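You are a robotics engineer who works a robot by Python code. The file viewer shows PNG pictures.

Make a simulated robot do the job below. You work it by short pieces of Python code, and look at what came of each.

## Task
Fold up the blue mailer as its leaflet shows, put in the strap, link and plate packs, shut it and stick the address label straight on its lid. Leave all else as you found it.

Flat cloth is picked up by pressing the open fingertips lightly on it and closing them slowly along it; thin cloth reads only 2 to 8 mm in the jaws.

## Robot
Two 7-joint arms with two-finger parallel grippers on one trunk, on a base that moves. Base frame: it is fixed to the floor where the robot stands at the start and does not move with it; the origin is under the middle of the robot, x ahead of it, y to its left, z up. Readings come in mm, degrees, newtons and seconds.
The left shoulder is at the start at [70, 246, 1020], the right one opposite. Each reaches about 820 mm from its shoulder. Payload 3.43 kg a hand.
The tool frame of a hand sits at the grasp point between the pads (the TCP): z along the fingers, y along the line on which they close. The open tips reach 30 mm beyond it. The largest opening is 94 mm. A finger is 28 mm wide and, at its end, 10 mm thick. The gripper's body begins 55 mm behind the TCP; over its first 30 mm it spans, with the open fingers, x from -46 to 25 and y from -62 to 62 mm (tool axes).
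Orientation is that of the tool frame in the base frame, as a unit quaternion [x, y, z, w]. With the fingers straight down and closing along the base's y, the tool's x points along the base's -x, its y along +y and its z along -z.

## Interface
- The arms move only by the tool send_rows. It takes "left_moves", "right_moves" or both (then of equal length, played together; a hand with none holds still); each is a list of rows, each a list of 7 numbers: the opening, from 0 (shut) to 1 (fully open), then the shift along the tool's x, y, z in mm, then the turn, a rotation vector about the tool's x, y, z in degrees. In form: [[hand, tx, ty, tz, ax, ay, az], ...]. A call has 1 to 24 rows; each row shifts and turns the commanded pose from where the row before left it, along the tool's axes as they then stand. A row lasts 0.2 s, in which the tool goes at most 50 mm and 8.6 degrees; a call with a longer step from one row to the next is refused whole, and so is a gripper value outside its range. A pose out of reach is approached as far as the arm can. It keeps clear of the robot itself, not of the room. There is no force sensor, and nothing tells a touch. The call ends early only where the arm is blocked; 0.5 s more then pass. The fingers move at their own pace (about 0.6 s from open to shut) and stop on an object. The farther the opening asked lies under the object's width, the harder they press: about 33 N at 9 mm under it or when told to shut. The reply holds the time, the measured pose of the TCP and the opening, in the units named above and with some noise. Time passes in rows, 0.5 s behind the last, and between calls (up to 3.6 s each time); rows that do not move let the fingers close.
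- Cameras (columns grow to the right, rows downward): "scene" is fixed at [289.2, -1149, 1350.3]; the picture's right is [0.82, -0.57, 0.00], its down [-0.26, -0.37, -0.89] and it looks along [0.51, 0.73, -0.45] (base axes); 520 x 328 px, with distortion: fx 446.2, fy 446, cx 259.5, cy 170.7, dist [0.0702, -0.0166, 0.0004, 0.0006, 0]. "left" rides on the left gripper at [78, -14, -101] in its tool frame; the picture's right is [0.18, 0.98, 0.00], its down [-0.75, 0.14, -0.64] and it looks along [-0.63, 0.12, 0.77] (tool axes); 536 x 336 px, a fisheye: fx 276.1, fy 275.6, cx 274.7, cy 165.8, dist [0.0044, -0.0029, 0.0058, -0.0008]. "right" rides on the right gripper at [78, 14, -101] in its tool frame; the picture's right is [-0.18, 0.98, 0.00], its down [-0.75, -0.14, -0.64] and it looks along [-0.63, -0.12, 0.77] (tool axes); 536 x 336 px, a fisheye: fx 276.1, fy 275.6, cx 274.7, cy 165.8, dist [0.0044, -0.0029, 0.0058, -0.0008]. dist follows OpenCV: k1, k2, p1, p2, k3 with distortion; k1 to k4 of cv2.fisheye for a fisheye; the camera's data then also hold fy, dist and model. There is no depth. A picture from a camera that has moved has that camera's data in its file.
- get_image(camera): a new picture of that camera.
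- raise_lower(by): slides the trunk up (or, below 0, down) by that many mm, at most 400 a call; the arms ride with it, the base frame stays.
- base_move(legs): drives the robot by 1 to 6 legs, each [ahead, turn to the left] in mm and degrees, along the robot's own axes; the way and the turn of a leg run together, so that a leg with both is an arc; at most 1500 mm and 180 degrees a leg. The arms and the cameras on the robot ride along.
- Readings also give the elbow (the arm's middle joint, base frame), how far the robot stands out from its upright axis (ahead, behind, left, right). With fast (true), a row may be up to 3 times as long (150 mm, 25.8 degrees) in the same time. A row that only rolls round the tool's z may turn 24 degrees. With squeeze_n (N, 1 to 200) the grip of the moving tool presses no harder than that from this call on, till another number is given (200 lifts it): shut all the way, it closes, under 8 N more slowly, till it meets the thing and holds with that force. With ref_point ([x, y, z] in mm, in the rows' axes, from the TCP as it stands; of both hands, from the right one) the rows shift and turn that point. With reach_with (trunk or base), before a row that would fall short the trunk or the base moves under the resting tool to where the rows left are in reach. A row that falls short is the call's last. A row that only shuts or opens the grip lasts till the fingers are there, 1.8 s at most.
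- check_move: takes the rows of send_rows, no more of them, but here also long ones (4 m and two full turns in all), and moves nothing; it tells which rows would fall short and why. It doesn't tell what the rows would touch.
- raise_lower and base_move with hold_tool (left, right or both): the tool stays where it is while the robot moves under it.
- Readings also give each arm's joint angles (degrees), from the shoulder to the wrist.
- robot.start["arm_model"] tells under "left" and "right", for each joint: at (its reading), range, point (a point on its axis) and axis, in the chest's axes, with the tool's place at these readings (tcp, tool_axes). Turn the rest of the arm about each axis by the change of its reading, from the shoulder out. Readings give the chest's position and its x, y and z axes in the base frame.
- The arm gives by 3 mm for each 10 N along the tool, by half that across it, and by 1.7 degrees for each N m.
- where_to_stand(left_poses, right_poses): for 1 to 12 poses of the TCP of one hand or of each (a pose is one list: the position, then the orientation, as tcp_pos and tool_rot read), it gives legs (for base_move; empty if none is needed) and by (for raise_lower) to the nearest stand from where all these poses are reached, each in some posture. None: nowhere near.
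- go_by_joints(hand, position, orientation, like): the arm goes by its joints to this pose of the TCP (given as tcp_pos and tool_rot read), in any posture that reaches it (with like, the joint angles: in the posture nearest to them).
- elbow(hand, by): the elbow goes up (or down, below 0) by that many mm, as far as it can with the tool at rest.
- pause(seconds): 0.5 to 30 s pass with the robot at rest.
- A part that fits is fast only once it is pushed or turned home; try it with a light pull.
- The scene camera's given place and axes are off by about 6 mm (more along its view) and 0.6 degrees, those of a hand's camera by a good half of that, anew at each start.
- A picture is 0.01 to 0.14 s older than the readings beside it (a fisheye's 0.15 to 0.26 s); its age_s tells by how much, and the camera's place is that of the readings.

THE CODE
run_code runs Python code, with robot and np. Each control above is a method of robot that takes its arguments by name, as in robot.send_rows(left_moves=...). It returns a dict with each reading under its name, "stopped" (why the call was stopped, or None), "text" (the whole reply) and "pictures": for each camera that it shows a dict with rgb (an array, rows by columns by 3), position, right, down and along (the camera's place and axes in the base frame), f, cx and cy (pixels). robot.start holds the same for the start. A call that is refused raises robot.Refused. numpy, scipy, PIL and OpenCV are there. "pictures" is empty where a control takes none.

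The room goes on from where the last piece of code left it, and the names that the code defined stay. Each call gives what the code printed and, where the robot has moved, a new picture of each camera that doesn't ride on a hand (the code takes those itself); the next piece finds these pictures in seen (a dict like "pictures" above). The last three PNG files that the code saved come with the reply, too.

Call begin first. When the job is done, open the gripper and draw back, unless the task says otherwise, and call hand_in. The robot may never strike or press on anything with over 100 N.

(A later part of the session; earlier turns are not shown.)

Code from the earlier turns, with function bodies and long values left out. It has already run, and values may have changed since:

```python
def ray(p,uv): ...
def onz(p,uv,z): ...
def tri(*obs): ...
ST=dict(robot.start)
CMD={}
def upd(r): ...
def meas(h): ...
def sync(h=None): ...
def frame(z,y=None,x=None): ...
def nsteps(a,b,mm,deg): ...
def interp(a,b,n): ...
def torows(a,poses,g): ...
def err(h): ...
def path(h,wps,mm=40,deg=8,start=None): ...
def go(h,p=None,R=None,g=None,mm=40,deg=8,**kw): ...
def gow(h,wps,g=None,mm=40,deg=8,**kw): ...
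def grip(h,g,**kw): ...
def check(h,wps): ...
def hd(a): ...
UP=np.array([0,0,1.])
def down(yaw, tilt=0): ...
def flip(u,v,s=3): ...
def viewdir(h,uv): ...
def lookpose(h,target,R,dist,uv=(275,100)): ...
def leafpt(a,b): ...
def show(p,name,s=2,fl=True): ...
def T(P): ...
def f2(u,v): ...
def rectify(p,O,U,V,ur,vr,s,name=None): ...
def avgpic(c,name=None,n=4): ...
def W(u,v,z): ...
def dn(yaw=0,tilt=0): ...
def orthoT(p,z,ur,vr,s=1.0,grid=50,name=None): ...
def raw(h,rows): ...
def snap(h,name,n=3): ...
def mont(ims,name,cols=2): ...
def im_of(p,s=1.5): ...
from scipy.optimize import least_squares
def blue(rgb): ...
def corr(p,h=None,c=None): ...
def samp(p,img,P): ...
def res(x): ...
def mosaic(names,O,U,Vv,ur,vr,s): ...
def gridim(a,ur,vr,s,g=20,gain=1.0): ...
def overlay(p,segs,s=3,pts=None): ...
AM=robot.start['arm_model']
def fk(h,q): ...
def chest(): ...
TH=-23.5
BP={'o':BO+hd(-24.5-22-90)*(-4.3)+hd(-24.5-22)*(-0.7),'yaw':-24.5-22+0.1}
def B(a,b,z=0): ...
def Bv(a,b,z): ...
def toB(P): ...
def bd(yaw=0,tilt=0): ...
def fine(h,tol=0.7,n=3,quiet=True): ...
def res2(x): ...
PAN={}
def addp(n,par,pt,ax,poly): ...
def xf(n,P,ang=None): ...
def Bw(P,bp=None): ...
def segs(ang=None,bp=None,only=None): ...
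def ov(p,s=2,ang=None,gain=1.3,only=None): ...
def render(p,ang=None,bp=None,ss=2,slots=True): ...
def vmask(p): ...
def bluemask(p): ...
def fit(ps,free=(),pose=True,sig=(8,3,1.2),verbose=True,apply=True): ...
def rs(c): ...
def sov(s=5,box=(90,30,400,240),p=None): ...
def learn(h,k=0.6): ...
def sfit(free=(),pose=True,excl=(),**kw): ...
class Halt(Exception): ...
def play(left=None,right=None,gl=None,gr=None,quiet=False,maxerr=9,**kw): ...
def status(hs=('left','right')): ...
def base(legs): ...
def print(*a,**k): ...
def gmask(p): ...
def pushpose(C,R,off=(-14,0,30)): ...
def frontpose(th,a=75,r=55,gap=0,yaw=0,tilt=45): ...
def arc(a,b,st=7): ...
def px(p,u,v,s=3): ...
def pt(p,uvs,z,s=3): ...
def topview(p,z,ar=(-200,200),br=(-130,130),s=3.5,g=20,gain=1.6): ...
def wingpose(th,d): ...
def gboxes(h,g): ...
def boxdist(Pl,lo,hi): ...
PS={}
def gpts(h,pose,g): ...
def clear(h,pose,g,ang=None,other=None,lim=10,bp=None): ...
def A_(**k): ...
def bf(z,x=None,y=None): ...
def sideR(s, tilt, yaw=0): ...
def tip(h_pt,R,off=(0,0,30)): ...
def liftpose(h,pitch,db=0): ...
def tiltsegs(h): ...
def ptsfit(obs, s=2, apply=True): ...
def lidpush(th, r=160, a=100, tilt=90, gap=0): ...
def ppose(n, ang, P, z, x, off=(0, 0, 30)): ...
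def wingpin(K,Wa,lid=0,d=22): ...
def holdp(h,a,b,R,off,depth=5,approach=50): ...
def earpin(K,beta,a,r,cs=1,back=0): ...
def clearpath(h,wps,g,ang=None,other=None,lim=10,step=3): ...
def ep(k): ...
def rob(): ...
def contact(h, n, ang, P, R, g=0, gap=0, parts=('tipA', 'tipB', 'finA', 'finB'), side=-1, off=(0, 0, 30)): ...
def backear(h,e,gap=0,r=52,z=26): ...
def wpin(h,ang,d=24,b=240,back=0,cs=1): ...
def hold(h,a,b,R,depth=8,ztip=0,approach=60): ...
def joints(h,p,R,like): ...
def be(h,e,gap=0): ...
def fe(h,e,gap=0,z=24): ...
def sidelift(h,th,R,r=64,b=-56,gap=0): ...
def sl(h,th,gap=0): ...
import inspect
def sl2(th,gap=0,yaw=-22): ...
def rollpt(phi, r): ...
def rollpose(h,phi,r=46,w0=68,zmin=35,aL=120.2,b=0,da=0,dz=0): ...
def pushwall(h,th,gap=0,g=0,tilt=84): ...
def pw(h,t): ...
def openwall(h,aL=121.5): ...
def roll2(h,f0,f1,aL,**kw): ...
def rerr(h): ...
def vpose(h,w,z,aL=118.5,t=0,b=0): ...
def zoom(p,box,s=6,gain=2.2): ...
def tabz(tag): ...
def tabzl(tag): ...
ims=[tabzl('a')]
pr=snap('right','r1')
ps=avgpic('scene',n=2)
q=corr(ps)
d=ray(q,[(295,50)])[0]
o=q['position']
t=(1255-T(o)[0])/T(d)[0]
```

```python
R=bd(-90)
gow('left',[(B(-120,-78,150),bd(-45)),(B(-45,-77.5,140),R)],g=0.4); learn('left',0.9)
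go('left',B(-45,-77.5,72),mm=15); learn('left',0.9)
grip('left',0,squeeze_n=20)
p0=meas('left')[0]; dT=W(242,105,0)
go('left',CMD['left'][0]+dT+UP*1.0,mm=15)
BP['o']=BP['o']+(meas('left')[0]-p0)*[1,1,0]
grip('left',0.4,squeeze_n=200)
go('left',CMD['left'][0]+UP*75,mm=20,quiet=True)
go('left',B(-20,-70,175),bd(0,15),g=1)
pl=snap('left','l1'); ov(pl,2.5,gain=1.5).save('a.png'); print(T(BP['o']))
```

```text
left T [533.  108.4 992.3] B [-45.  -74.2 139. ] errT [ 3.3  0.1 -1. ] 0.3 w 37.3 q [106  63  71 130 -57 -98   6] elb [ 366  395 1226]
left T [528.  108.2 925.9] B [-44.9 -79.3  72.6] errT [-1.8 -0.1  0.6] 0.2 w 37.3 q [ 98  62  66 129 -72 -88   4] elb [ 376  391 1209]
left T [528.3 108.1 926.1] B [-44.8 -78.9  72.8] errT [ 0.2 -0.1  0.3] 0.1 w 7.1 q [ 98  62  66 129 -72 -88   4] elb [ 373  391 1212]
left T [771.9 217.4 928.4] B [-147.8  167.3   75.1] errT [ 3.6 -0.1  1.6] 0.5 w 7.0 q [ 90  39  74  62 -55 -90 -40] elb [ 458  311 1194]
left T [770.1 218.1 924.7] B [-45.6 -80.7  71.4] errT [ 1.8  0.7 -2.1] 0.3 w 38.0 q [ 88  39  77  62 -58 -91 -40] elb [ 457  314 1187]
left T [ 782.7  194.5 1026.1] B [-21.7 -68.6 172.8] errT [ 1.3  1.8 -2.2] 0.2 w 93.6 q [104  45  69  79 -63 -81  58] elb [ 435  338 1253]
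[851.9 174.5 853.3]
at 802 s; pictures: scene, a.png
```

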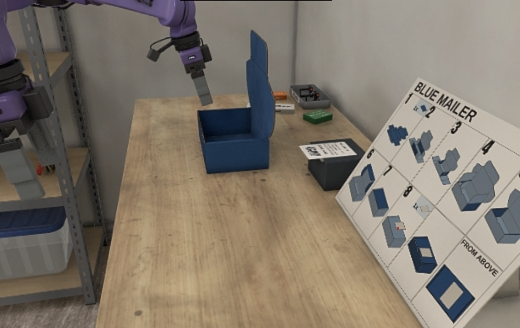

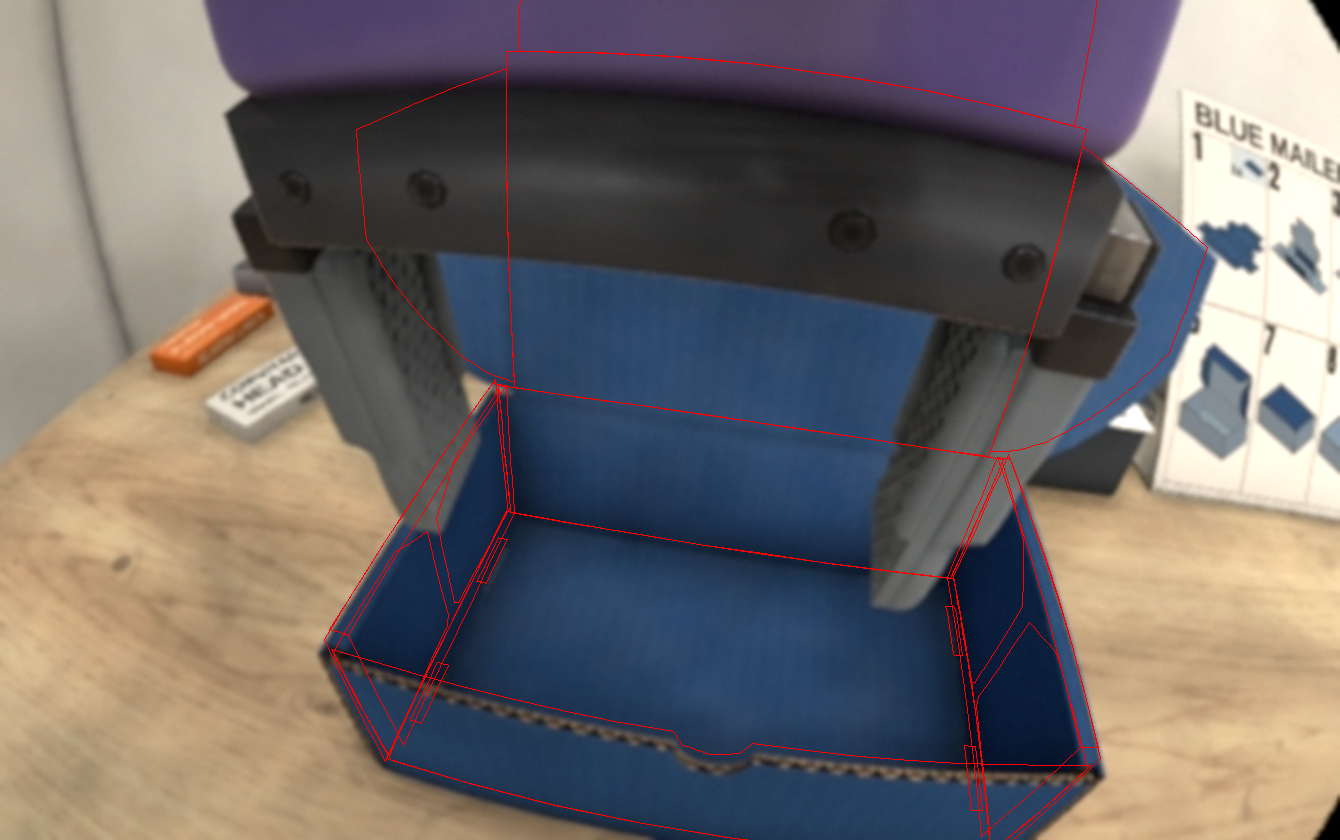

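```python
def RB(x,y,z):
    r=ST['robot x, y, heading']; return np.r_[r[:2],0]+hd(r[2])*x+hd(r[2]+90)*y+UP*z
print(check('left',[(RB(400,170,1030),dn(0,15))])['text'])
go('left',RB(400,170,1030),dn(0,15))
r=robot.elbow(hand='left',by=-200); upd(r); sync(); print(r['stopped']); status(); print(ST['stands out'])
```

```text
every row is in reach
left T [ 549.5   77.4 1029.6] B [  89.4 -304.8  176.3] errT [ 0.6  2.8 -0.4] 0.3 w 93.6 q [120  58  62 136 -70 -88 103] elb [ 375  381 1278]
None
left T [ 549.5   77.3 1029.7] B [  89.5 -304.8  176.4] errT [0. 0. 0.] 0.0 w 93.6 q [  47   50  135  136  -64 -140  121] elb [ 374  358 1080]
right T [ 526.4 -317.7 1080.3] B [ 483.8 -337.9  227. ] errT [0. 0. 0.] 0.0 w 93.8 q [158  60  33 138 -50 -83  85] elb [ 301 -586 1342]
[432.0, 272.0, 530.0, 565.0]
at 806 s; pictures: scene
```

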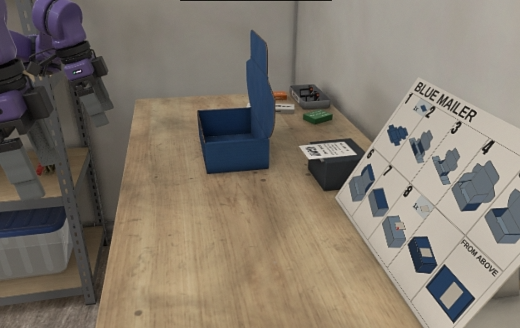

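```python
go('right',RB(360,-290,1080),dn(0,10))
r=robot.elbow(hand='left',by=150); upd(r); sync()
print(check('left',[(RB(440,10,1050),dn(-15,20))])['text'])
go('left',RB(440,10,1050),dn(-15,20)); print(ST['stands out'])
def routecheck(legs,n=12):
    r=ST['robot x, y, heading']; p=T(np.r_[r[:2],0])[:2]; h0=np.radians(r[2]-TH)
    rot=lambda a:np.array([[np.cos(a),-np.sin(a)],[np.sin(a),np.cos(a)]])
    pts={k:rot(-h0)@(T(ST[k])[:2]-p) for k in('left_elbow','right_elbow','left_tcp_pos','right_tcp_pos')}; pts['lsh']=np.array([70,246.])
    h=h0; best={}
    for d,t in legs:
        for i in range(n):
            h+=np.radians(t)/n/2; p=p+d/n*np.array([np.cos(h),np.sin(h)]); h+=np.radians(t)/n/2
            for k,q in pts.items():
                X=p+rot(h)@q
                sh=np.hypot(max(X[0]-285,0),max(605-X[1],0)); L=toB(W(X[0],X[1],0)); ld=np.hypot(max(abs(L[0])-180,0),L[1]-76)
                for nm,v in(('shelf',sh),('lid',ld)): best[k,nm]=min(best.get((k,nm),1e9),round(v))
    print('end',p,np.degrees(h),{k:v for k,v in best.items() if v<300})
routecheck([[0,39],[315,0],[0,-38.2]])
```

```text
right T [ 507.9 -386.  1078.9] B [ 551.6 -358.1  225.6] errT [-2.6 -0.6 -1.1] 0.4 w 93.8 q [ 164   90   30  141  -50 -112   87] elb [ 247 -632 1211]
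every row is in reach
left T [ 589.   -85.5 1050.3] B [ 253.3 -269.4  197. ] errT [-0.4 -0.4  0.3] 0.4 w 93.6 q [ 99  28  87 116 -72 -98 105] elb [ 481  261 1239]
[478.0, 272.0, 417.0, 602.0]
end [397.   98.1] 3.021526947390341e-14 {('left_elbow', 'shelf'): 105, ('left_elbow', 'lid'): 238, ('right_elbow', 'lid'): 262, ('left_tcp_pos', 'lid'): 95, ('right_tcp_pos', 'lid'): 74, ('lsh', 'shelf'): 263}
at 811 s; pictures: scene
```

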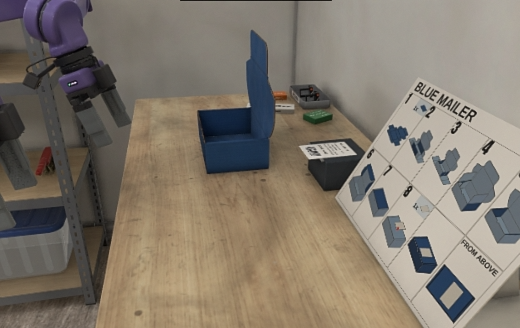

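```python
print(check('right',[(RB(240,-460,1080),dn(-25,10))])['text'])
go('right',RB(240,-460,1080),dn(-25,10))
legs=[[-100,0],[0,30.5],[400,0],[0,-29.7]]
routecheck(legs)
```

```text
right hand would fall short: row 1 (row 1: joint 4 at its end (1 is at the shoulder); short by 152.0 mm and 18.0 degrees; another posture of the arm reaches the last pose; with reach_with the robot looks for a place from which the rows are in reach)
Traceback (most recent call last):
  File "code152", line 2, in <module>
    go('right',RB(240,-460,1080),dn(-25,10))
    ~~^^^^^^^^^^^^^^^^^^^^^^^^^^^^^^^^^^^^^^
  File "code4", line 58, in go
    return play(**{h:path(h,[(p,R)],mm,deg),'g'+h[0]:g},**kw)
  File "code38", line 17, in play
    if not t.startswith('every'): raise Halt(t)
                                  ^^^^^^^^^^^^^
Halt: right hand would fall short: row 2, 3 (row 2: joint 4 at its end (1 is at the shoulder); short by 12.0 mm and 1.0 degrees; another posture of the arm reaches the last pose; with reach_with the robot looks for a place from which the rows are in reach)
at 811 s; pictures: scene
```

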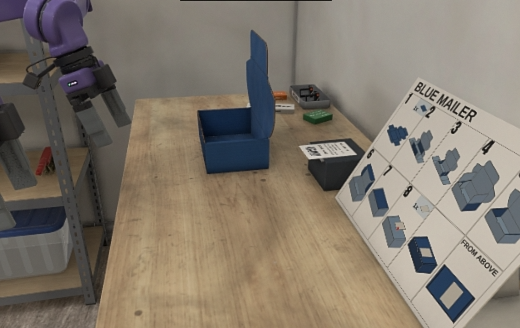

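```python
gow('right',[(RB(360,-380,1070),dn(-10,5)),(RB(290,-470,1070),dn(-25,0))])
legs=[[-100,0],[0,30.5],[400,0],[0,-29.7]]
routecheck(legs); print(ST['stands out'])
```

```text
right T [ 447.6 -567.7 1069.7] B [ 731.7 -423.   216.4] errT [ 6.5 -2.  -0.3] 0.2 w 93.8 q [ 125  117   75  129  -31 -148   98] elb [ 139 -616 1129]
end [397.3 102.4] -0.09999999999997271 {('left_elbow', 'shelf'): 126, ('left_elbow', 'lid'): 243, ('left_tcp_pos', 'lid'): 94, ('right_tcp_pos', 'lid'): 138, ('lsh', 'shelf'): 259}
[479.0, 272.0, 417.0, 580.0]
at 813 s; pictures: scene
```

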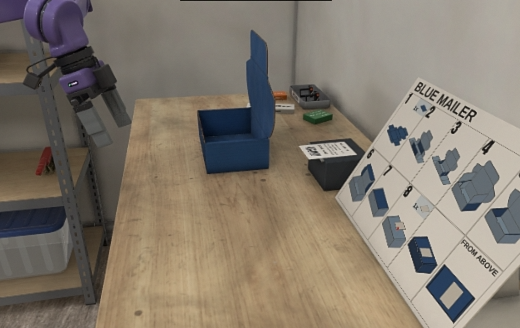

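```python
base([[-100,0],[0,33],[360,0]]); print(ST['stands out']); status()
routecheck([[0,-(ST['robot x, y, heading'][2]-TH)],[45,0]])
```

```text
None robot [347.8 104.8] 32.5
[477.0, 272.0, 417.0, 580.0]
left T [ 712.9  355.6 1050.6] B [-184.5 -134.3  197.3] errT [0. 0. 0.] 0.0 w 93.6 q [ 99  28  87 116 -71 -98 105] elb [ 430  587 1240]
right T [ 855.8 -126.6 1070.1] B [301.2  -3.8 216.8] errT [0. 0. 0.] 0.0 w 93.8 q [ 125  117   75  129  -32 -148   98] elb [ 626 -331 1134]
end [392.8 104.8] -8.348956038841732e-15 {('left_elbow', 'shelf'): 169, ('left_elbow', 'lid'): 244, ('left_tcp_pos', 'lid'): 96, ('right_tcp_pos', 'lid'): 157, ('lsh', 'shelf'): 249}
at 818 s; pictures: scene
```

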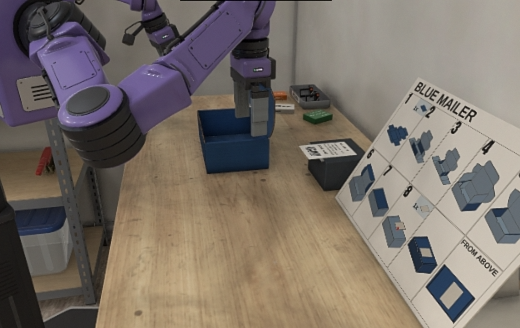

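```python
base([[0,-(ST['robot x, y, heading'][2]-TH)]])
go('left',W(780,440,1080),dn(0,15))
base([[52,0]]); status(); print(ST['stands out'],ST['chest position'])
```

```text
None robot [347.3 104. ] -0.5
left T [ 771.3  454.  1083.2] B [-281.4  -73.5  229.9] errT [-0.9  0.5  3.2] 0.3 w 93.6 q [ 106   89   86  128  -58 -106   74] elb [ 447  638 1205]
None robot [398.7 106. ] -0.9
left T [ 823.8  453.1 1083.5] B [-279.2  -21.   230.2] errT [0. 0. 0.] 0.0 w 93.6 q [ 106   89   86  128  -58 -107   74] elb [ 505  641 1206]
right T [ 696.  -367.4 1070.9] B [ 537.8 -169.6  217.6] errT [0. 0. 0.] 0.0 w 93.8 q [ 125  117   75  129  -32 -148   98] elb [ 389 -411 1130]
[453.0, 272.0, 602.0, 580.0] [405.9, -70.1, 1198.7]
at 824 s; pictures: scene
```

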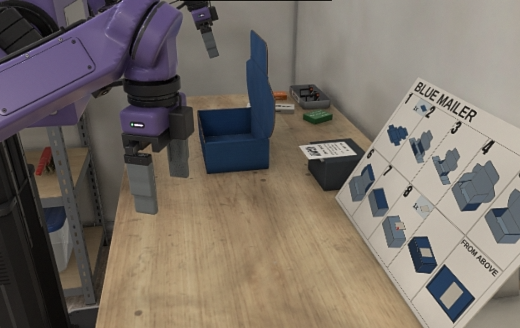

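```python
go('left',W(930,520,1010),dn(0,10)); p1=snap('left','pk1')
print(check('left',[(W(1060,470,1010),dn(0,22))])['text'])
go('left',W(1060,470,1010),dn(0,22)); p2=snap('left','pk2')
show(p1,'a.png',3); show(p2,'b.png',3)
```

```text
left T [ 921.7  537.  1008.5] B [-360.5   79.   155.2] errT [ 0.9  0.8 -1.5] 0.2 w 93.6 q [ 99  76  79  97 -64 -94  50] elb [ 565  627 1209]
every row is in reach
left T [1054.2  488.8 1008.8] B [-309.   210.3  155.5] errT [ 2.6  0.4 -1.2] 0.2 w 93.6 q [ 93  55  83  75 -73 -78  45] elb [ 656  569 1206]
at 828 s; pictures: scene, a.png, b.png
```

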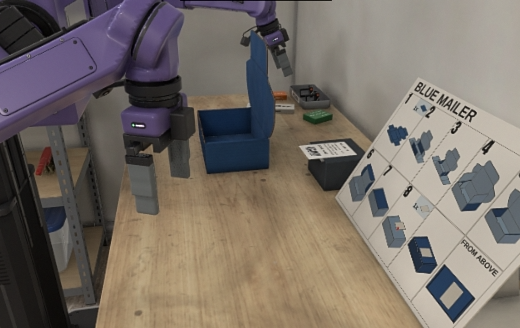

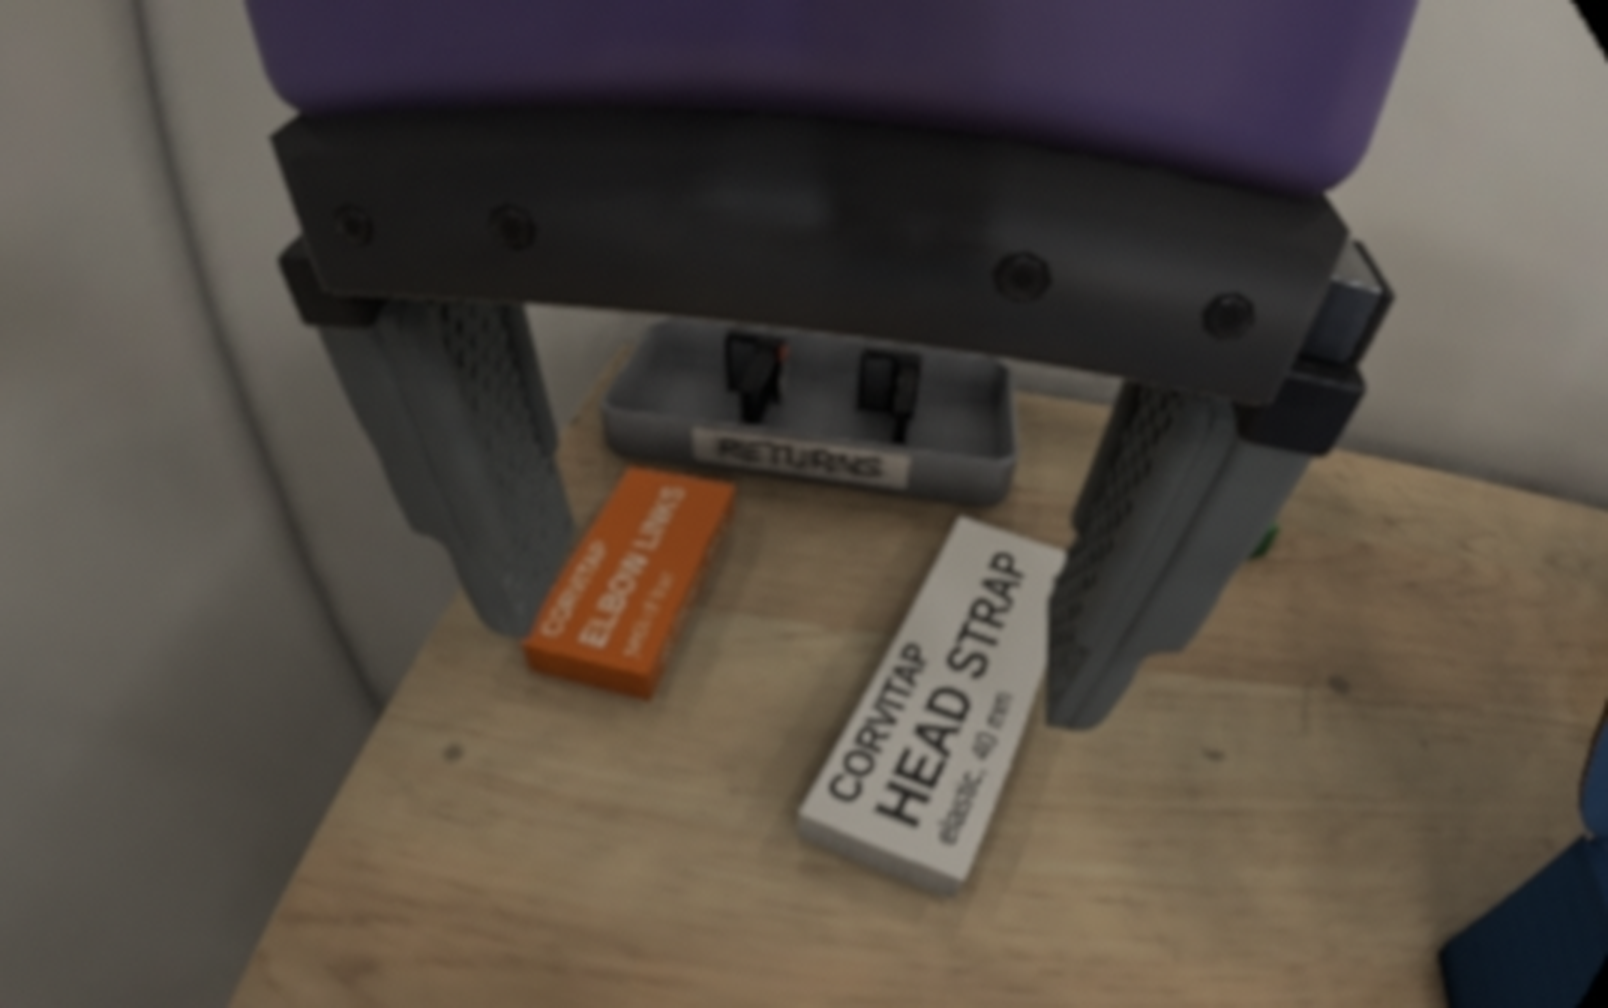

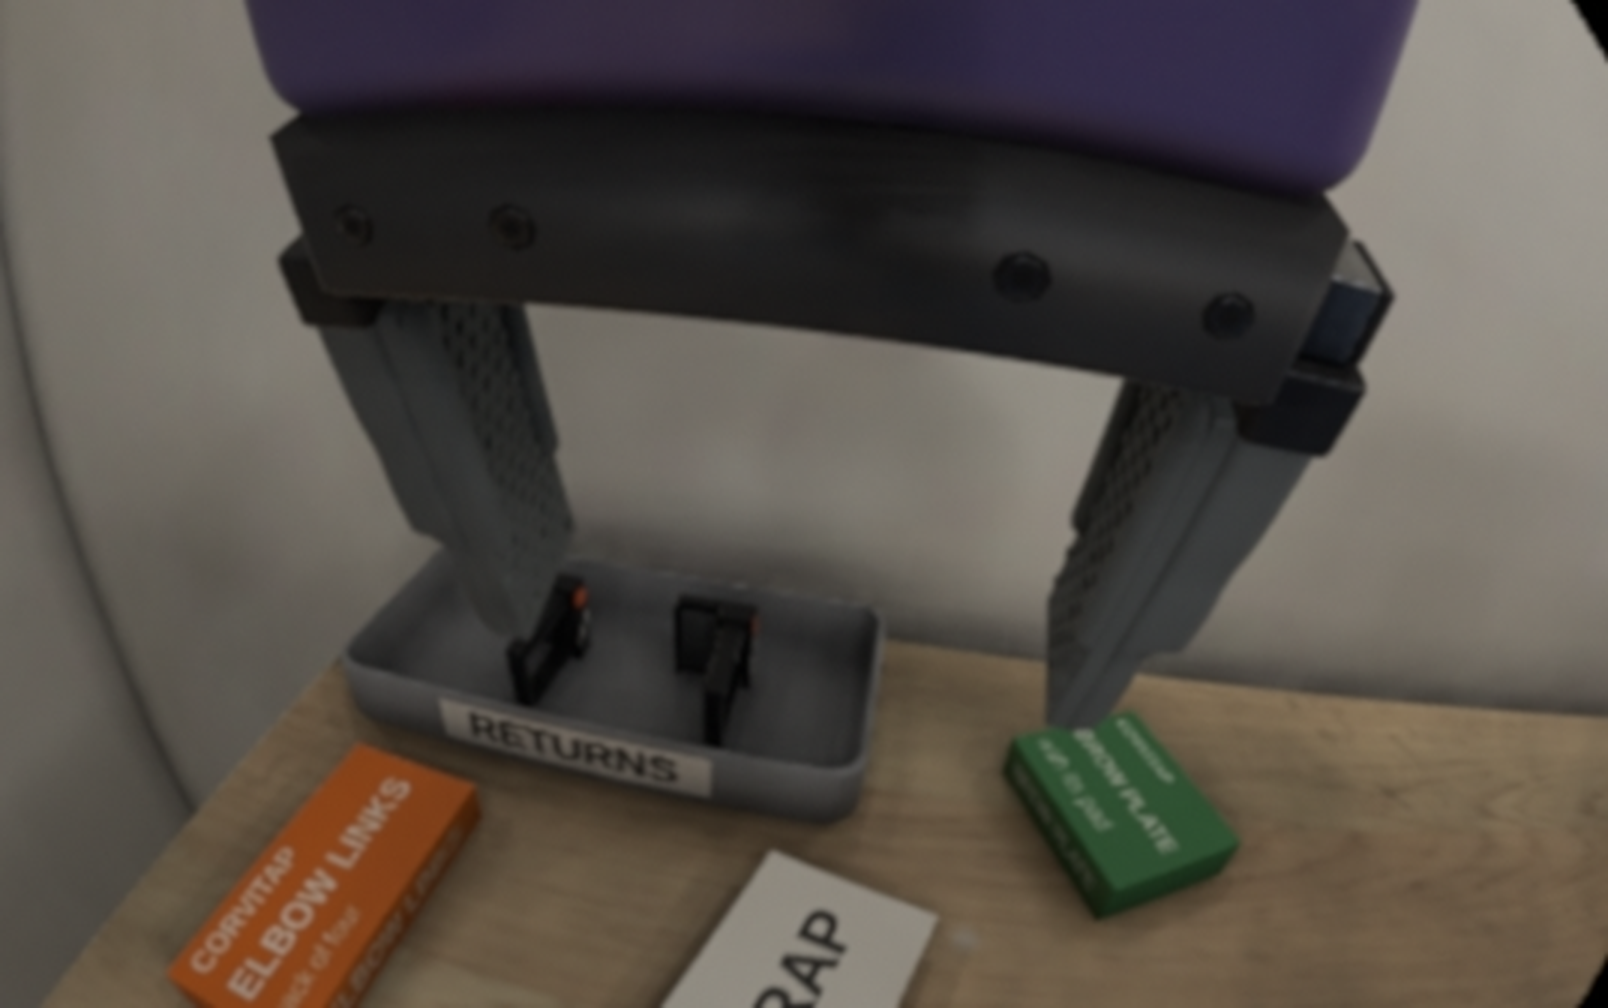

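```python
def boxfit(obs,x0,s=3):
    # corners given as (sl,sw,top): along length, to the left, 1=top
    def corner(x,c): return W(x[0],x[1],850.5+x[5]*c[2])+hd(TH+x[2])*c[0]*x[3]/2+hd(TH+x[2]+90)*c[1]*x[4]/2
    def res(x):
        o=[]
        for p,uv,c in obs:
            q=corr(p); d=ray(q,[px(p,*uv,s)])[0]; v=corner(x,c)-q['position']; o+=list(v-d*(v@d))
        return np.array(o)
    r=least_squares(res,x0); print(np.round(r.x,1),'rms',np.sqrt(np.mean(r.fun**2)).round(2)); return r.x
PK={}
PK['link']=boxfit([(p1,(524,645),(-1,1,1)),(p1,(655,672),(-1,-1,1)),(p1,(736,484),(1,-1,1)),(p1,(628,467),(1,1,1)),(p1,(650,699),(-1,-1,0)),(p1,(529,668),(-1,1,0)),(p2,(358,743),(1,1,1)),(p2,(478,786),(1,-1,1)),(p2,(169,968),(-1,1,1)),(p2,(480,822),(1,-1,0))],[1045,600,0,105,50,22])
PK['strap']=boxfit([(p1,(798,815),(-1,1,1)),(p1,(963,878),(-1,-1,1)),(p1,(960,517),(1,1,1)),(p1,(1066,550),(1,-1,1)),(p1,(953,897),(-1,-1,0)),(p1,(800,838),(-1,1,0)),(p2,(773,849),(1,1,1)),(p2,(939,914),(1,-1,1))],[1020,470,-15,155,53,22])
PK['plate']=boxfit([(p2,(1010,738),(1,1,1)),(p2,(1108,882),(-1,1,1)),(p2,(1240,843),(-1,-1,1)),(p2,(1127,712),(1,-1,1)),(p2,(1099,917),(-1,1,0)),(p2,(1003,772),(1,1,0)),(p2,(1228,872),(-1,-1,0)),(p1,(1279,527),(-1,-1,1))],[1150,350,30,75,55,22])
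print(T(onz(corr(p2),[px(p2,*u) for u in [(345,660),(860,770),(885,607)]],885)))
```

```text
[1057.8  602.6   -3.   109.3   50.7   15.3] rms 0.82
[1030.4  471.8  -15.6  164.1   52.9   12. ] rms 1.23
[1161.   354.3   25.2   74.6   57.7   15.8] rms 1.04
[[1124.1  659.1  885. ]
 [1128.7  471.4  885. ]
 [1222.2  471.9  885. ]]
at 828 s; pictures: none, as the robot has not moved
```

```python
go('left',W(990,510,1000),dn(-15.6,0))
r=robot.base_move(legs=[[0,-23]],hold_tool='left'); upd(r); sync(); print(r['stopped'],rob(),ST['robot x, y, heading'][2]-TH); status()
def armpts(h,q=None):
    q=ST[h+'_joint angles'] if q is None else q
    tcp,Rt,pts,axs=fk(h,q); A=np.array(ST['chest axes'],float); c=np.array(ST['chest position'],float)
    f=lambda P:c+np.array(P)@A
    return f(tcp),f(pts)
tcp,pts=armpts('left'); print(T(tcp),T(pts).round())
def armclear(h):
    el=np.array(ST[h+'_elbow'],float); p,R=meas(h); wr=p-R.apply([0,0,190]); S=np.linspace(el,wr,30)
    out={}
    for n in PAN:
        P=Bw(xf(n,PS[n])); d=np.linalg.norm(P[:,None]-S[None],axis=2).min()
        if d<130: out[n]=round(d)
    return out
print(armclear('left'))
```

```text
left T [980.7 525.9 999.5] B [-347.9  137.7  146.2] errT [-0.2 -1.3 -0.5] 0.4 w 93.6 q [  97   57   79   72  -52 -104   32] elb [ 648  579 1210]
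None [400.3 102.2   0. ] -24.0
left T [981.5 524.1 998.9] B [-346.2  138.5  145.6] errT [0. 0. 0.] 0.0 w 93.6 q [ 106  101   75   93  -57 -111   36] elb [ 650  582 1186]
right T [ 487.9 -444.7 1069.1] B [ 609.8 -379.7  215.8] errT [0. 0. 0.] 0.0 w 93.8 q [ 125  117   75  129  -32 -147   98] elb [ 185 -368 1133]
[ 980.4  523.4 1000.3] [[ 533.  240. 1199.]
 [ 560.  304. 1199.]
 [ 578.  389. 1195.]
 [ 649.  580. 1184.]
 [ 761.  582. 1185.]
 [ 980.  524. 1190.]
 [ 980.  524. 1135.]]
{}
at 834 s; pictures: scene
```

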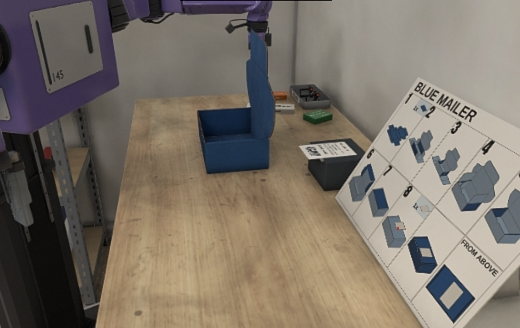

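```python
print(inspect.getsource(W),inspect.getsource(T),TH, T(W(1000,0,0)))
def pkpose(n,z,tilt=0,dyaw=0):
    x=PK[n]; return (W(x[0],x[1],z),dn(x[2]+dyaw,tilt))
go('left',*pkpose('strap',930)); learn('left',0.9)
p3=snap('left','pk3')
def pkov(p,names,s=3,gain=1.4):
    sg=[]
    for n in names:
        x=PK[n]; c=lambda a,b,t:W(x[0],x[1],850.5+x[5]*t)+hd(TH+x[2])*a*x[3]/2+hd(TH+x[2]+90)*b*x[4]/2
        cs=[(-1,-1),(1,-1),(1,1),(-1,1)]
        for i in range(4):
            sg+= [(c(*cs[i],1),c(*cs[(i+1)%4],1)),(c(*cs[i],0),c(*cs[i],1))]
    q=corr(p); q['rgb']=(p['rgb'].astype(float)*gain).clip(0,255).astype(np.uint8); return overlay(q,sg,s)
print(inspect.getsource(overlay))
pkov(p3,PK).save('a.png')
```

```text
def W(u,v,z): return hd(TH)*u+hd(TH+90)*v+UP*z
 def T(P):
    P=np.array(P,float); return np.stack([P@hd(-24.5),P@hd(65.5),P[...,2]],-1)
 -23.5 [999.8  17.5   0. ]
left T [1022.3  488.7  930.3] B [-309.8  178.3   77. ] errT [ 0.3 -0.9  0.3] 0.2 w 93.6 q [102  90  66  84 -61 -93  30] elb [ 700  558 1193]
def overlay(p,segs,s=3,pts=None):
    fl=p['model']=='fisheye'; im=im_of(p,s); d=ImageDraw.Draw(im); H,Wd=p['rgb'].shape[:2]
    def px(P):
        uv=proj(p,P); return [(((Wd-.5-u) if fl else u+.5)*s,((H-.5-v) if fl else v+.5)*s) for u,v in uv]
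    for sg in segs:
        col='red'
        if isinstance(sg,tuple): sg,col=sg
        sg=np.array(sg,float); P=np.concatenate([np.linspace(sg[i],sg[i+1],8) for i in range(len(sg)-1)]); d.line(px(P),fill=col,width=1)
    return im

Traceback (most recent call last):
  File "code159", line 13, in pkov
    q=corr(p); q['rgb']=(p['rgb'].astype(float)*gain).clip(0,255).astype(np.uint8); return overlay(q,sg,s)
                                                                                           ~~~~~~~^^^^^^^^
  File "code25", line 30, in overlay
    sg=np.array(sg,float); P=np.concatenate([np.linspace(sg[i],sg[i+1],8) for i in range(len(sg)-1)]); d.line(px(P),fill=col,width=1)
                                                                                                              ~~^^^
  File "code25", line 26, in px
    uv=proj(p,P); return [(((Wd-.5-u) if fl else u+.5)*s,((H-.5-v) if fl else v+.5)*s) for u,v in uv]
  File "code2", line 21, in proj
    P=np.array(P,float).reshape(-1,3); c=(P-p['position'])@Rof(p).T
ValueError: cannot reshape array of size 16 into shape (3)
at 837 s; pictures: scene
```

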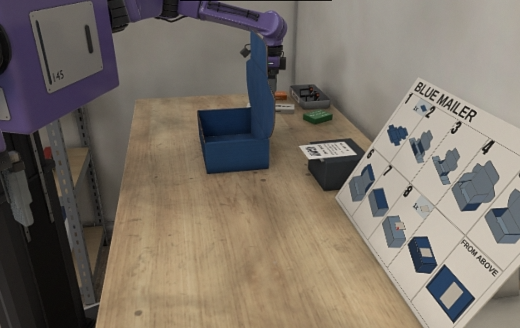

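```python
def T(P):
    P=np.array(P,float); return np.stack([P@hd(TH),P@hd(TH+90),P[...,2]],-1)
def pkov(p,names,s=3,gain=1.4):
    sg=[]
    for n in names:
        x=PK[n]; c=lambda a,b,t:W(x[0],x[1],850.5+x[5]*t)+hd(TH+x[2])*a*x[3]/2+hd(TH+x[2]+90)*b*x[4]/2
        cs=[(-1,-1),(1,-1),(1,1),(-1,1)]
        for i in range(4):
            sg+= [[c(*cs[i],1),c(*cs[(i+1)%4],1)],[c(*cs[i],0),c(*cs[i],1)]]
    q=corr(p); q['rgb']=(p['rgb'].astype(float)*gain).clip(0,255).astype(np.uint8); return overlay(q,sg,s)
pkov(p3,PK).save('a.png'); print(T(BP['o']),rob())
```

```text
[854.8 159.6 853.3] [402.   95.2   0. ]
at 837 s; pictures: a.png
```

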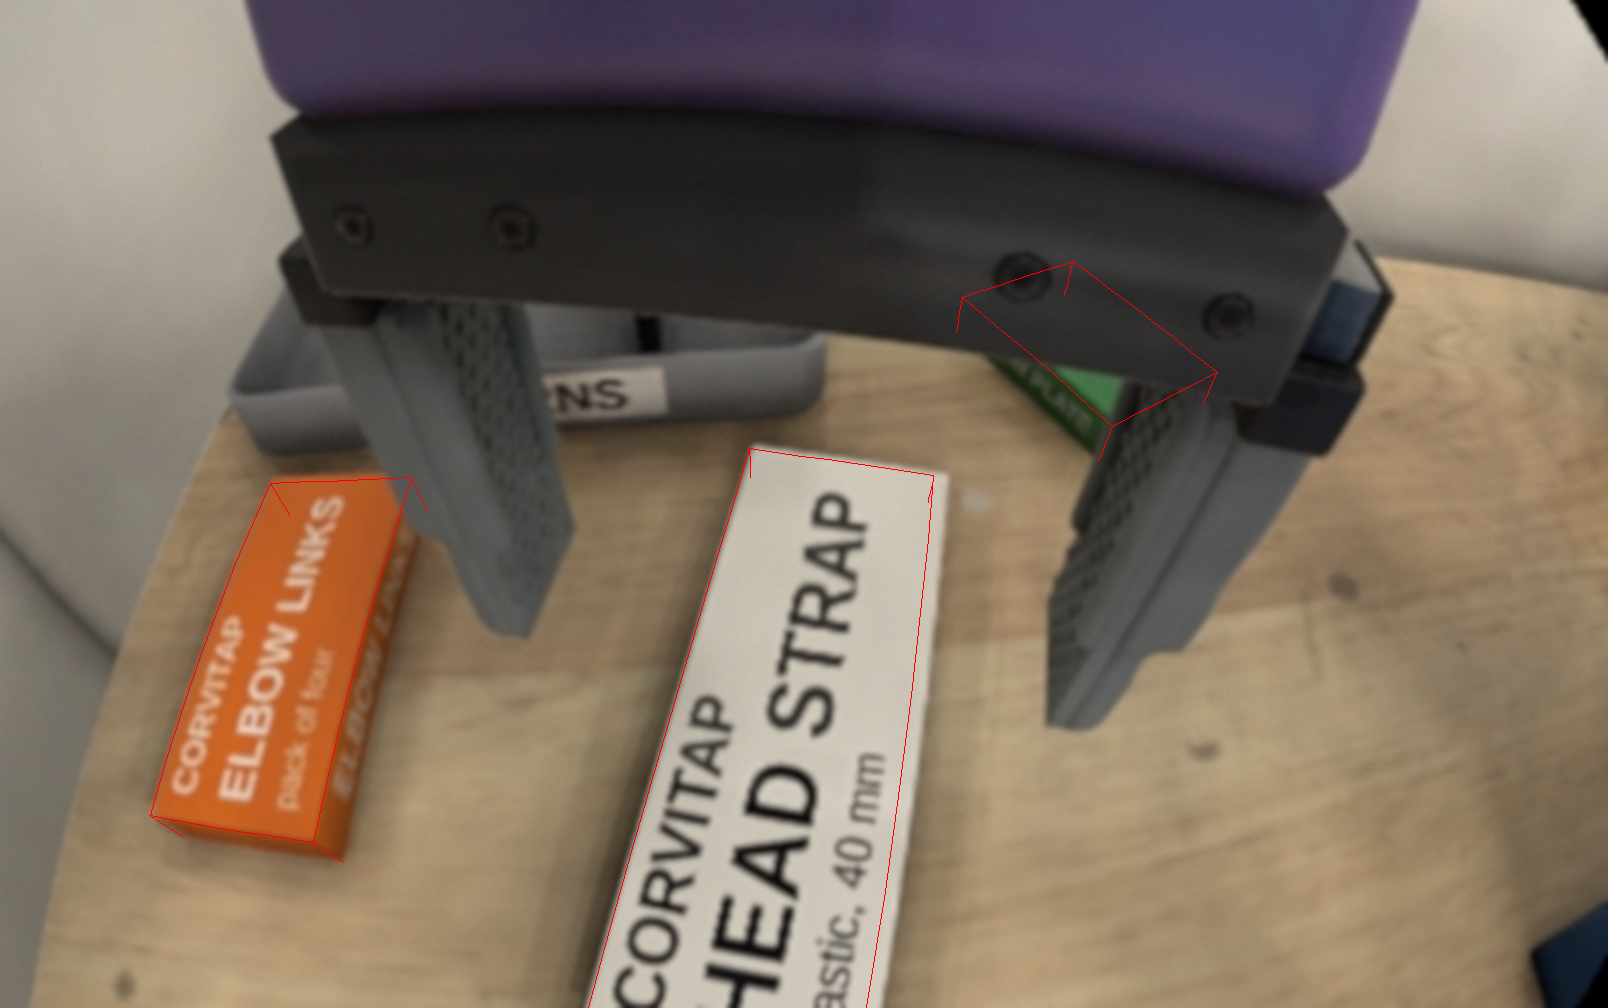

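```python
PK['strap'][1]-=1.0; PK['strap'][5]=14
go('left',*pkpose('strap',900),g=80/94,mm=15,quiet=True); learn('left',0.9)
go('left',*pkpose('strap',883),mm=6)
grip('left',0,squeeze_n=18)
go('left',CMD['left'][0]+UP*60,mm=15)
p4=snap('left','pk4'); show(p4,'a.png',2)
R=bd(-90)
wl=[(W(900,490,1000),dn(-30)),(W(820,440,1000),R),(B(-150,-20,135),R),(B(0,20,135),R),(B(0,20,36),R)]
print(check('left',wl)['text']); clearpath('left',wl,56/94,lim=15,step=2)
```

```text
left T [1030.2  473.5  883.7] B [-312.4  177.9   30.4] errT [-0.1  2.7  0.7] 0.6 w 79.6 q [ 98  86  61  81 -63 -82  26] elb [ 724  535 1189]
left T [1030.4  473.4  883.4] B [-312.4  178.1   30.1] errT [0.  2.7 0.4] 0.6 w 53.4 q [ 98  86  61  81 -63 -82  26] elb [ 724  535 1189]
left T [1031.3  473.6  944.2] B [-312.5  179.    90.9] errT [0.9 2.8 1.2] 0.6 w 18.6 q [105  90  65  85 -61 -96  32] elb [ 706  549 1192]
every row is in reach
  row 20 / 23 lid-finA:14 lid-body:11
  row 22 / 23 base-tipA:6 K-finA:14 K-body:15 lid-finA:14 lid-body:10 table-tipA:9 table-tipB:9
at 843 s; pictures: scene, a.png
```

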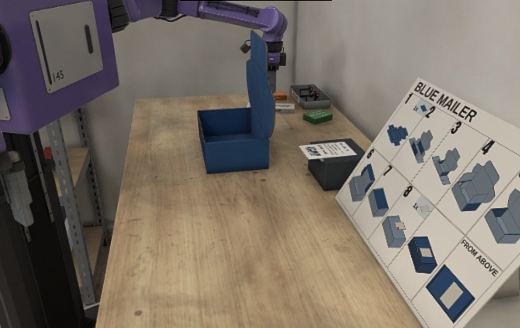

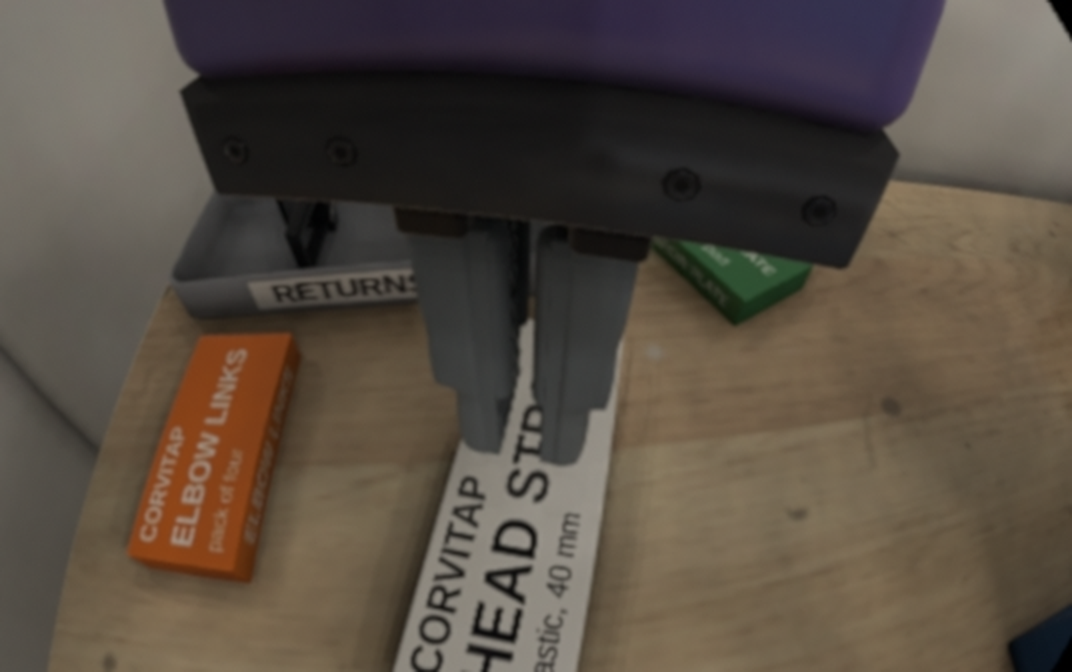

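```python
grip('left',80/94,squeeze_n=200,quiet=True); learn('left',0.8)
go('left',*pkpose('strap',900),mm=15); learn('left',0.8)
p4=snap('left','pk4')
go('left',*pkpose('strap',882),mm=6)
p5=snap('left','pk5')
t0=ST['clock']; grip('left',0,squeeze_n=25); print(ST['clock']-t0)
p6=snap('left','pk6'); status(['left'])
mont([pkov(p,['strap'],1.5) for p in (p4,p5,p6)],'a.png')
```

```text
left T [1030.1  469.7  900.1] B [-308.7  177.8   46.8] errT [-0.2 -1.   0.1] 0.2 w 79.7 q [101  88  61  83 -62 -86  27] elb [ 718  542 1192]
left T [1030.5  470.4  881. ] B [-309.4  178.2   27.7] errT [ 0.1 -0.3 -1. ] 0.2 w 79.7 q [ 99  86  59  81 -62 -82  25] elb [ 723  537 1191]
left T [1030.6  470.6  881.3] B [-309.5  178.3   28. ] errT [ 0.3 -0.2 -0.7] 0.2 w 53.6 q [ 99  86  59  81 -62 -82  25] elb [ 723  537 1191]
1.1999999999999318
left T [1030.5  470.6  880.8] B [-309.6  178.2   27.5] errT [ 0.1 -0.1 -1.2] 0.2 w 53.6 q [ 99  86  59  81 -63 -81  25] elb [ 723  537 1191]
at 849 s; pictures: scene, a.png
```

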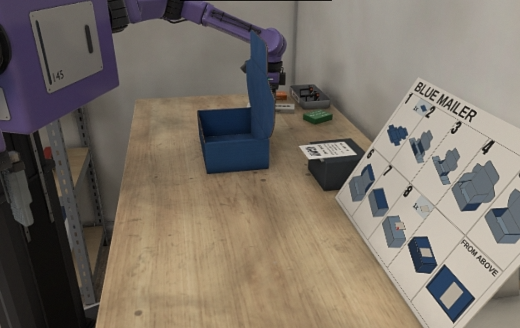

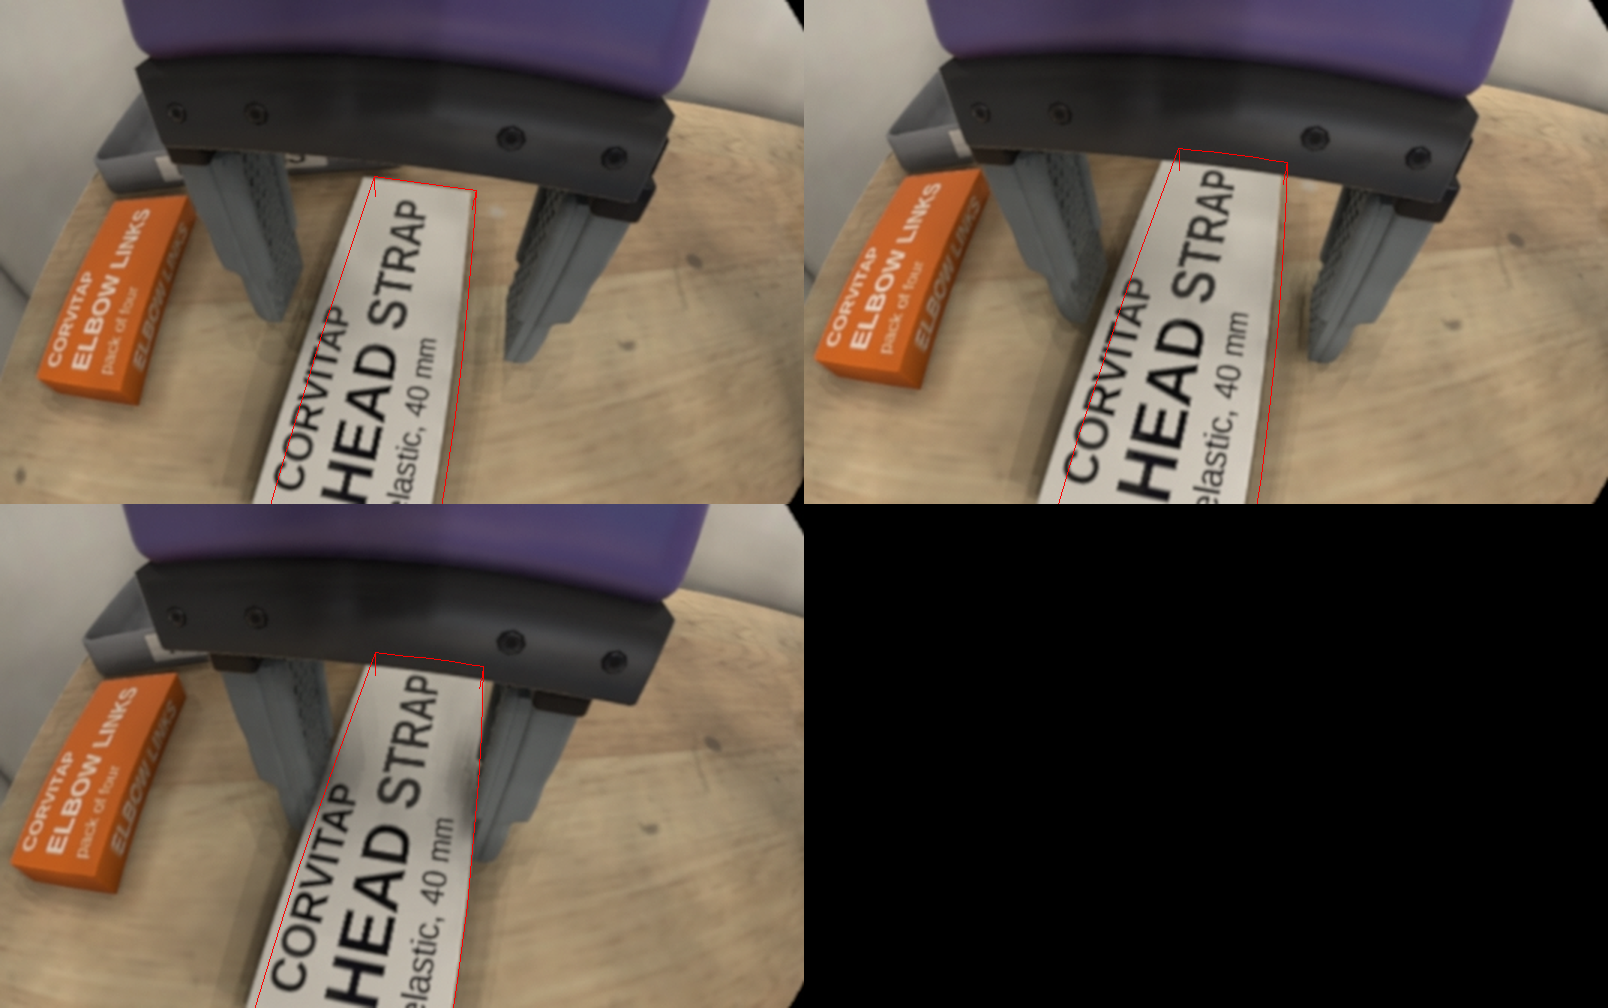

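```python
ims=[]
for dz in (4,6,10):
    go('left',CMD['left'][0]+UP*dz,mm=3); ims.append(pkov(snap('left','x',n=1),['strap'],1.5))
mont(ims,'a.png'); status(['left'])
```

```text
left T [1029.7  469.4  885.6] B [-308.4  177.4   32.3] errT [-0.6 -1.3 -0.4] 0.2 w 53.6 q [100  87  59  82 -63 -82  26] elb [ 723  538 1192]
left T [1029.6  470.4  890.5] B [-309.3  177.3   37.2] errT [-0.7 -0.4 -1.5] 0.2 w 53.6 q [101  87  60  82 -63 -84  26] elb [ 719  540 1193]
left T [1029.4  470.1  900.7] B [-309.   177.1   47.4] errT [-0.9 -0.7 -1.3] 0.2 w 55.3 q [102  88  60  83 -62 -86  27] elb [ 718  540 1189]
left T [1029.5  470.   900.8] B [-308.9  177.2   47.5] errT [-0.9 -0.8 -1.2] 0.2 w 31.7 q [102  88  60  83 -62 -86  27] elb [ 718  540 1189]
at 854 s; pictures: scene, a.png
```

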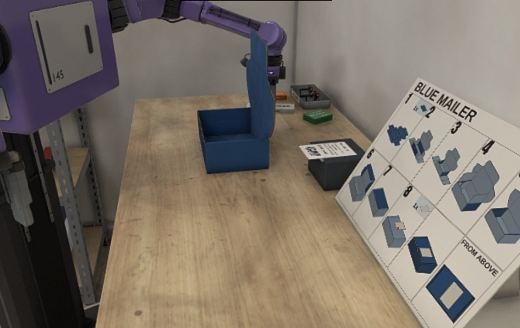

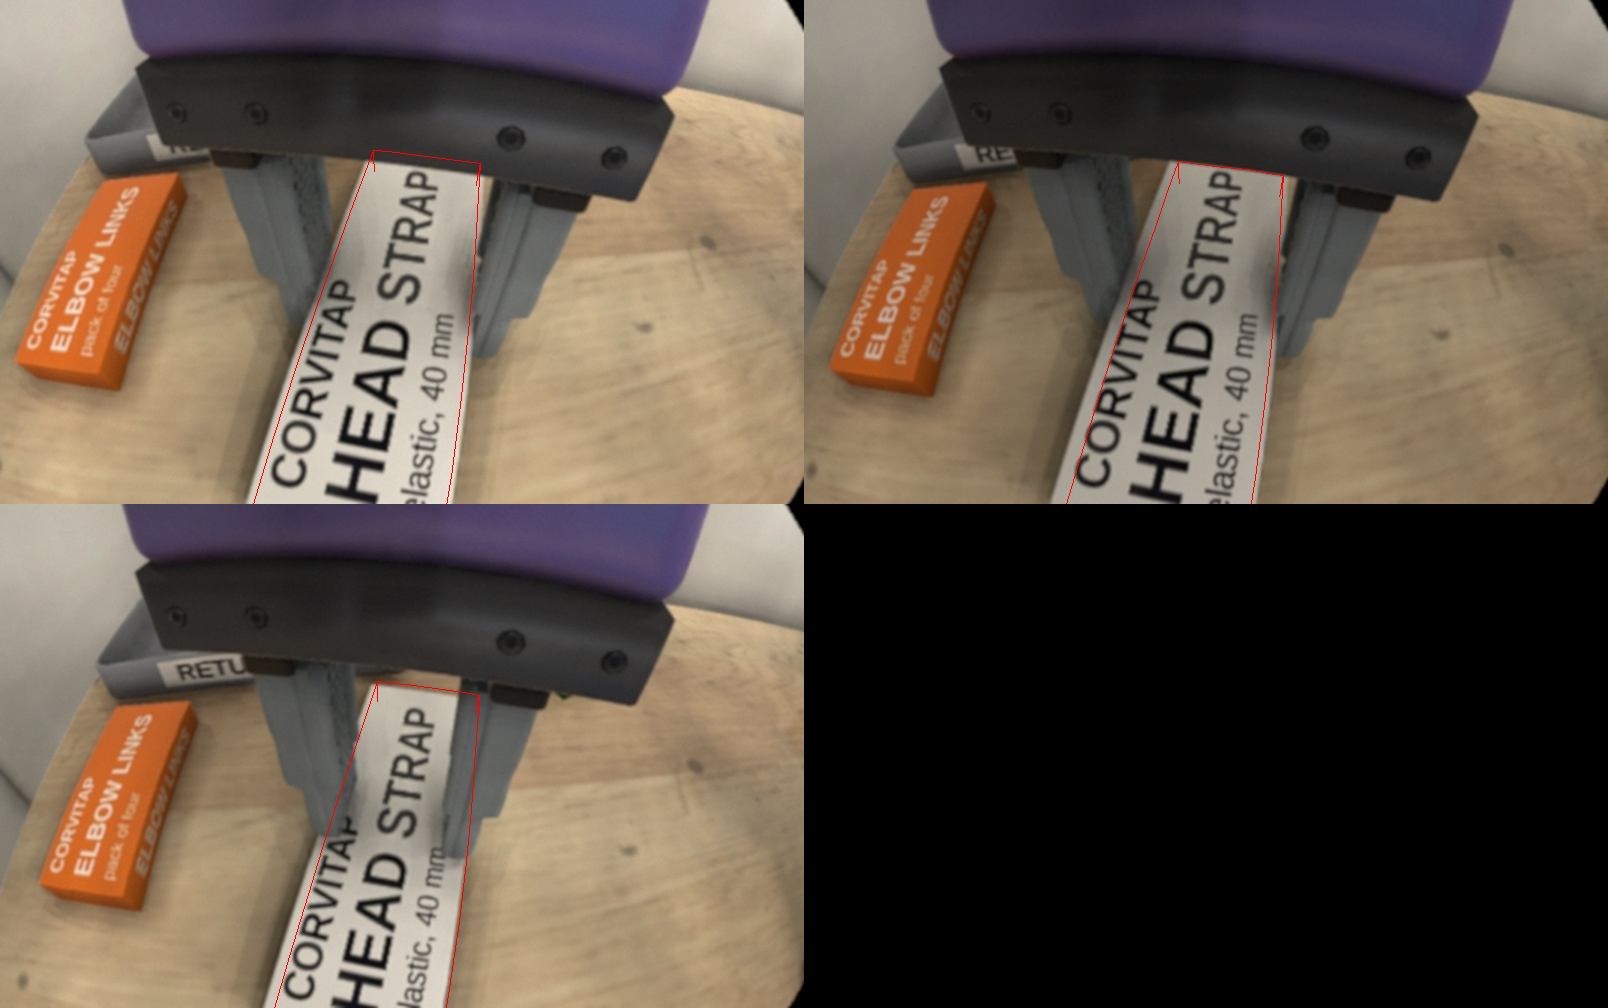

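```python
grip('left',80/94,squeeze_n=200,quiet=True); learn('left',0.8)
p4=snap('left','pk4')
go('left',*pkpose('strap',882),mm=6)
grip('left',0)
ims=[pkov(p4,['strap'],1.5),pkov(snap('left','x',n=1),['strap'],1.5)]
for dz in (10,12):
    go('left',CMD['left'][0]+UP*dz,mm=3); ims.append(pkov(snap('left','x',n=1),['strap'],1.5))
mont(ims,'a.png'); status(['left'])
```

```text
left T [1032.1  471.1  881.3] B [-310.1  179.8   28. ] errT [ 1.8  0.4 -0.7] 0.3 w 79.3 q [100  86  58  81 -62 -81  26] elb [ 727  534 1191]
left T [1032.2  471.2  881. ] B [-310.1  179.9   27.7] errT [ 1.9  0.4 -1. ] 0.3 w 53.0 q [100  86  58  81 -62 -81  26] elb [ 727  534 1191]
left T [1030.9  469.8  891.1] B [-308.8  178.5   37.8] errT [ 0.5 -0.9 -0.9] 0.3 w 53.0 q [101  87  59  82 -62 -84  27] elb [ 721  539 1192]
left T [1029.9  470.7  903.5] B [-309.7  177.6   50.2] errT [-0.4 -0.  -0.5] 0.3 w 53.0 q [102  88  60  83 -62 -86  28] elb [ 717  543 1193]
left T [1030.1  470.8  903.8] B [-309.8  177.8   50.5] errT [-0.2  0.  -0.2] 0.3 w 53.0 q [103  88  60  83 -62 -86  28] elb [ 717  543 1193]
at 862 s; pictures: scene, a.png
```

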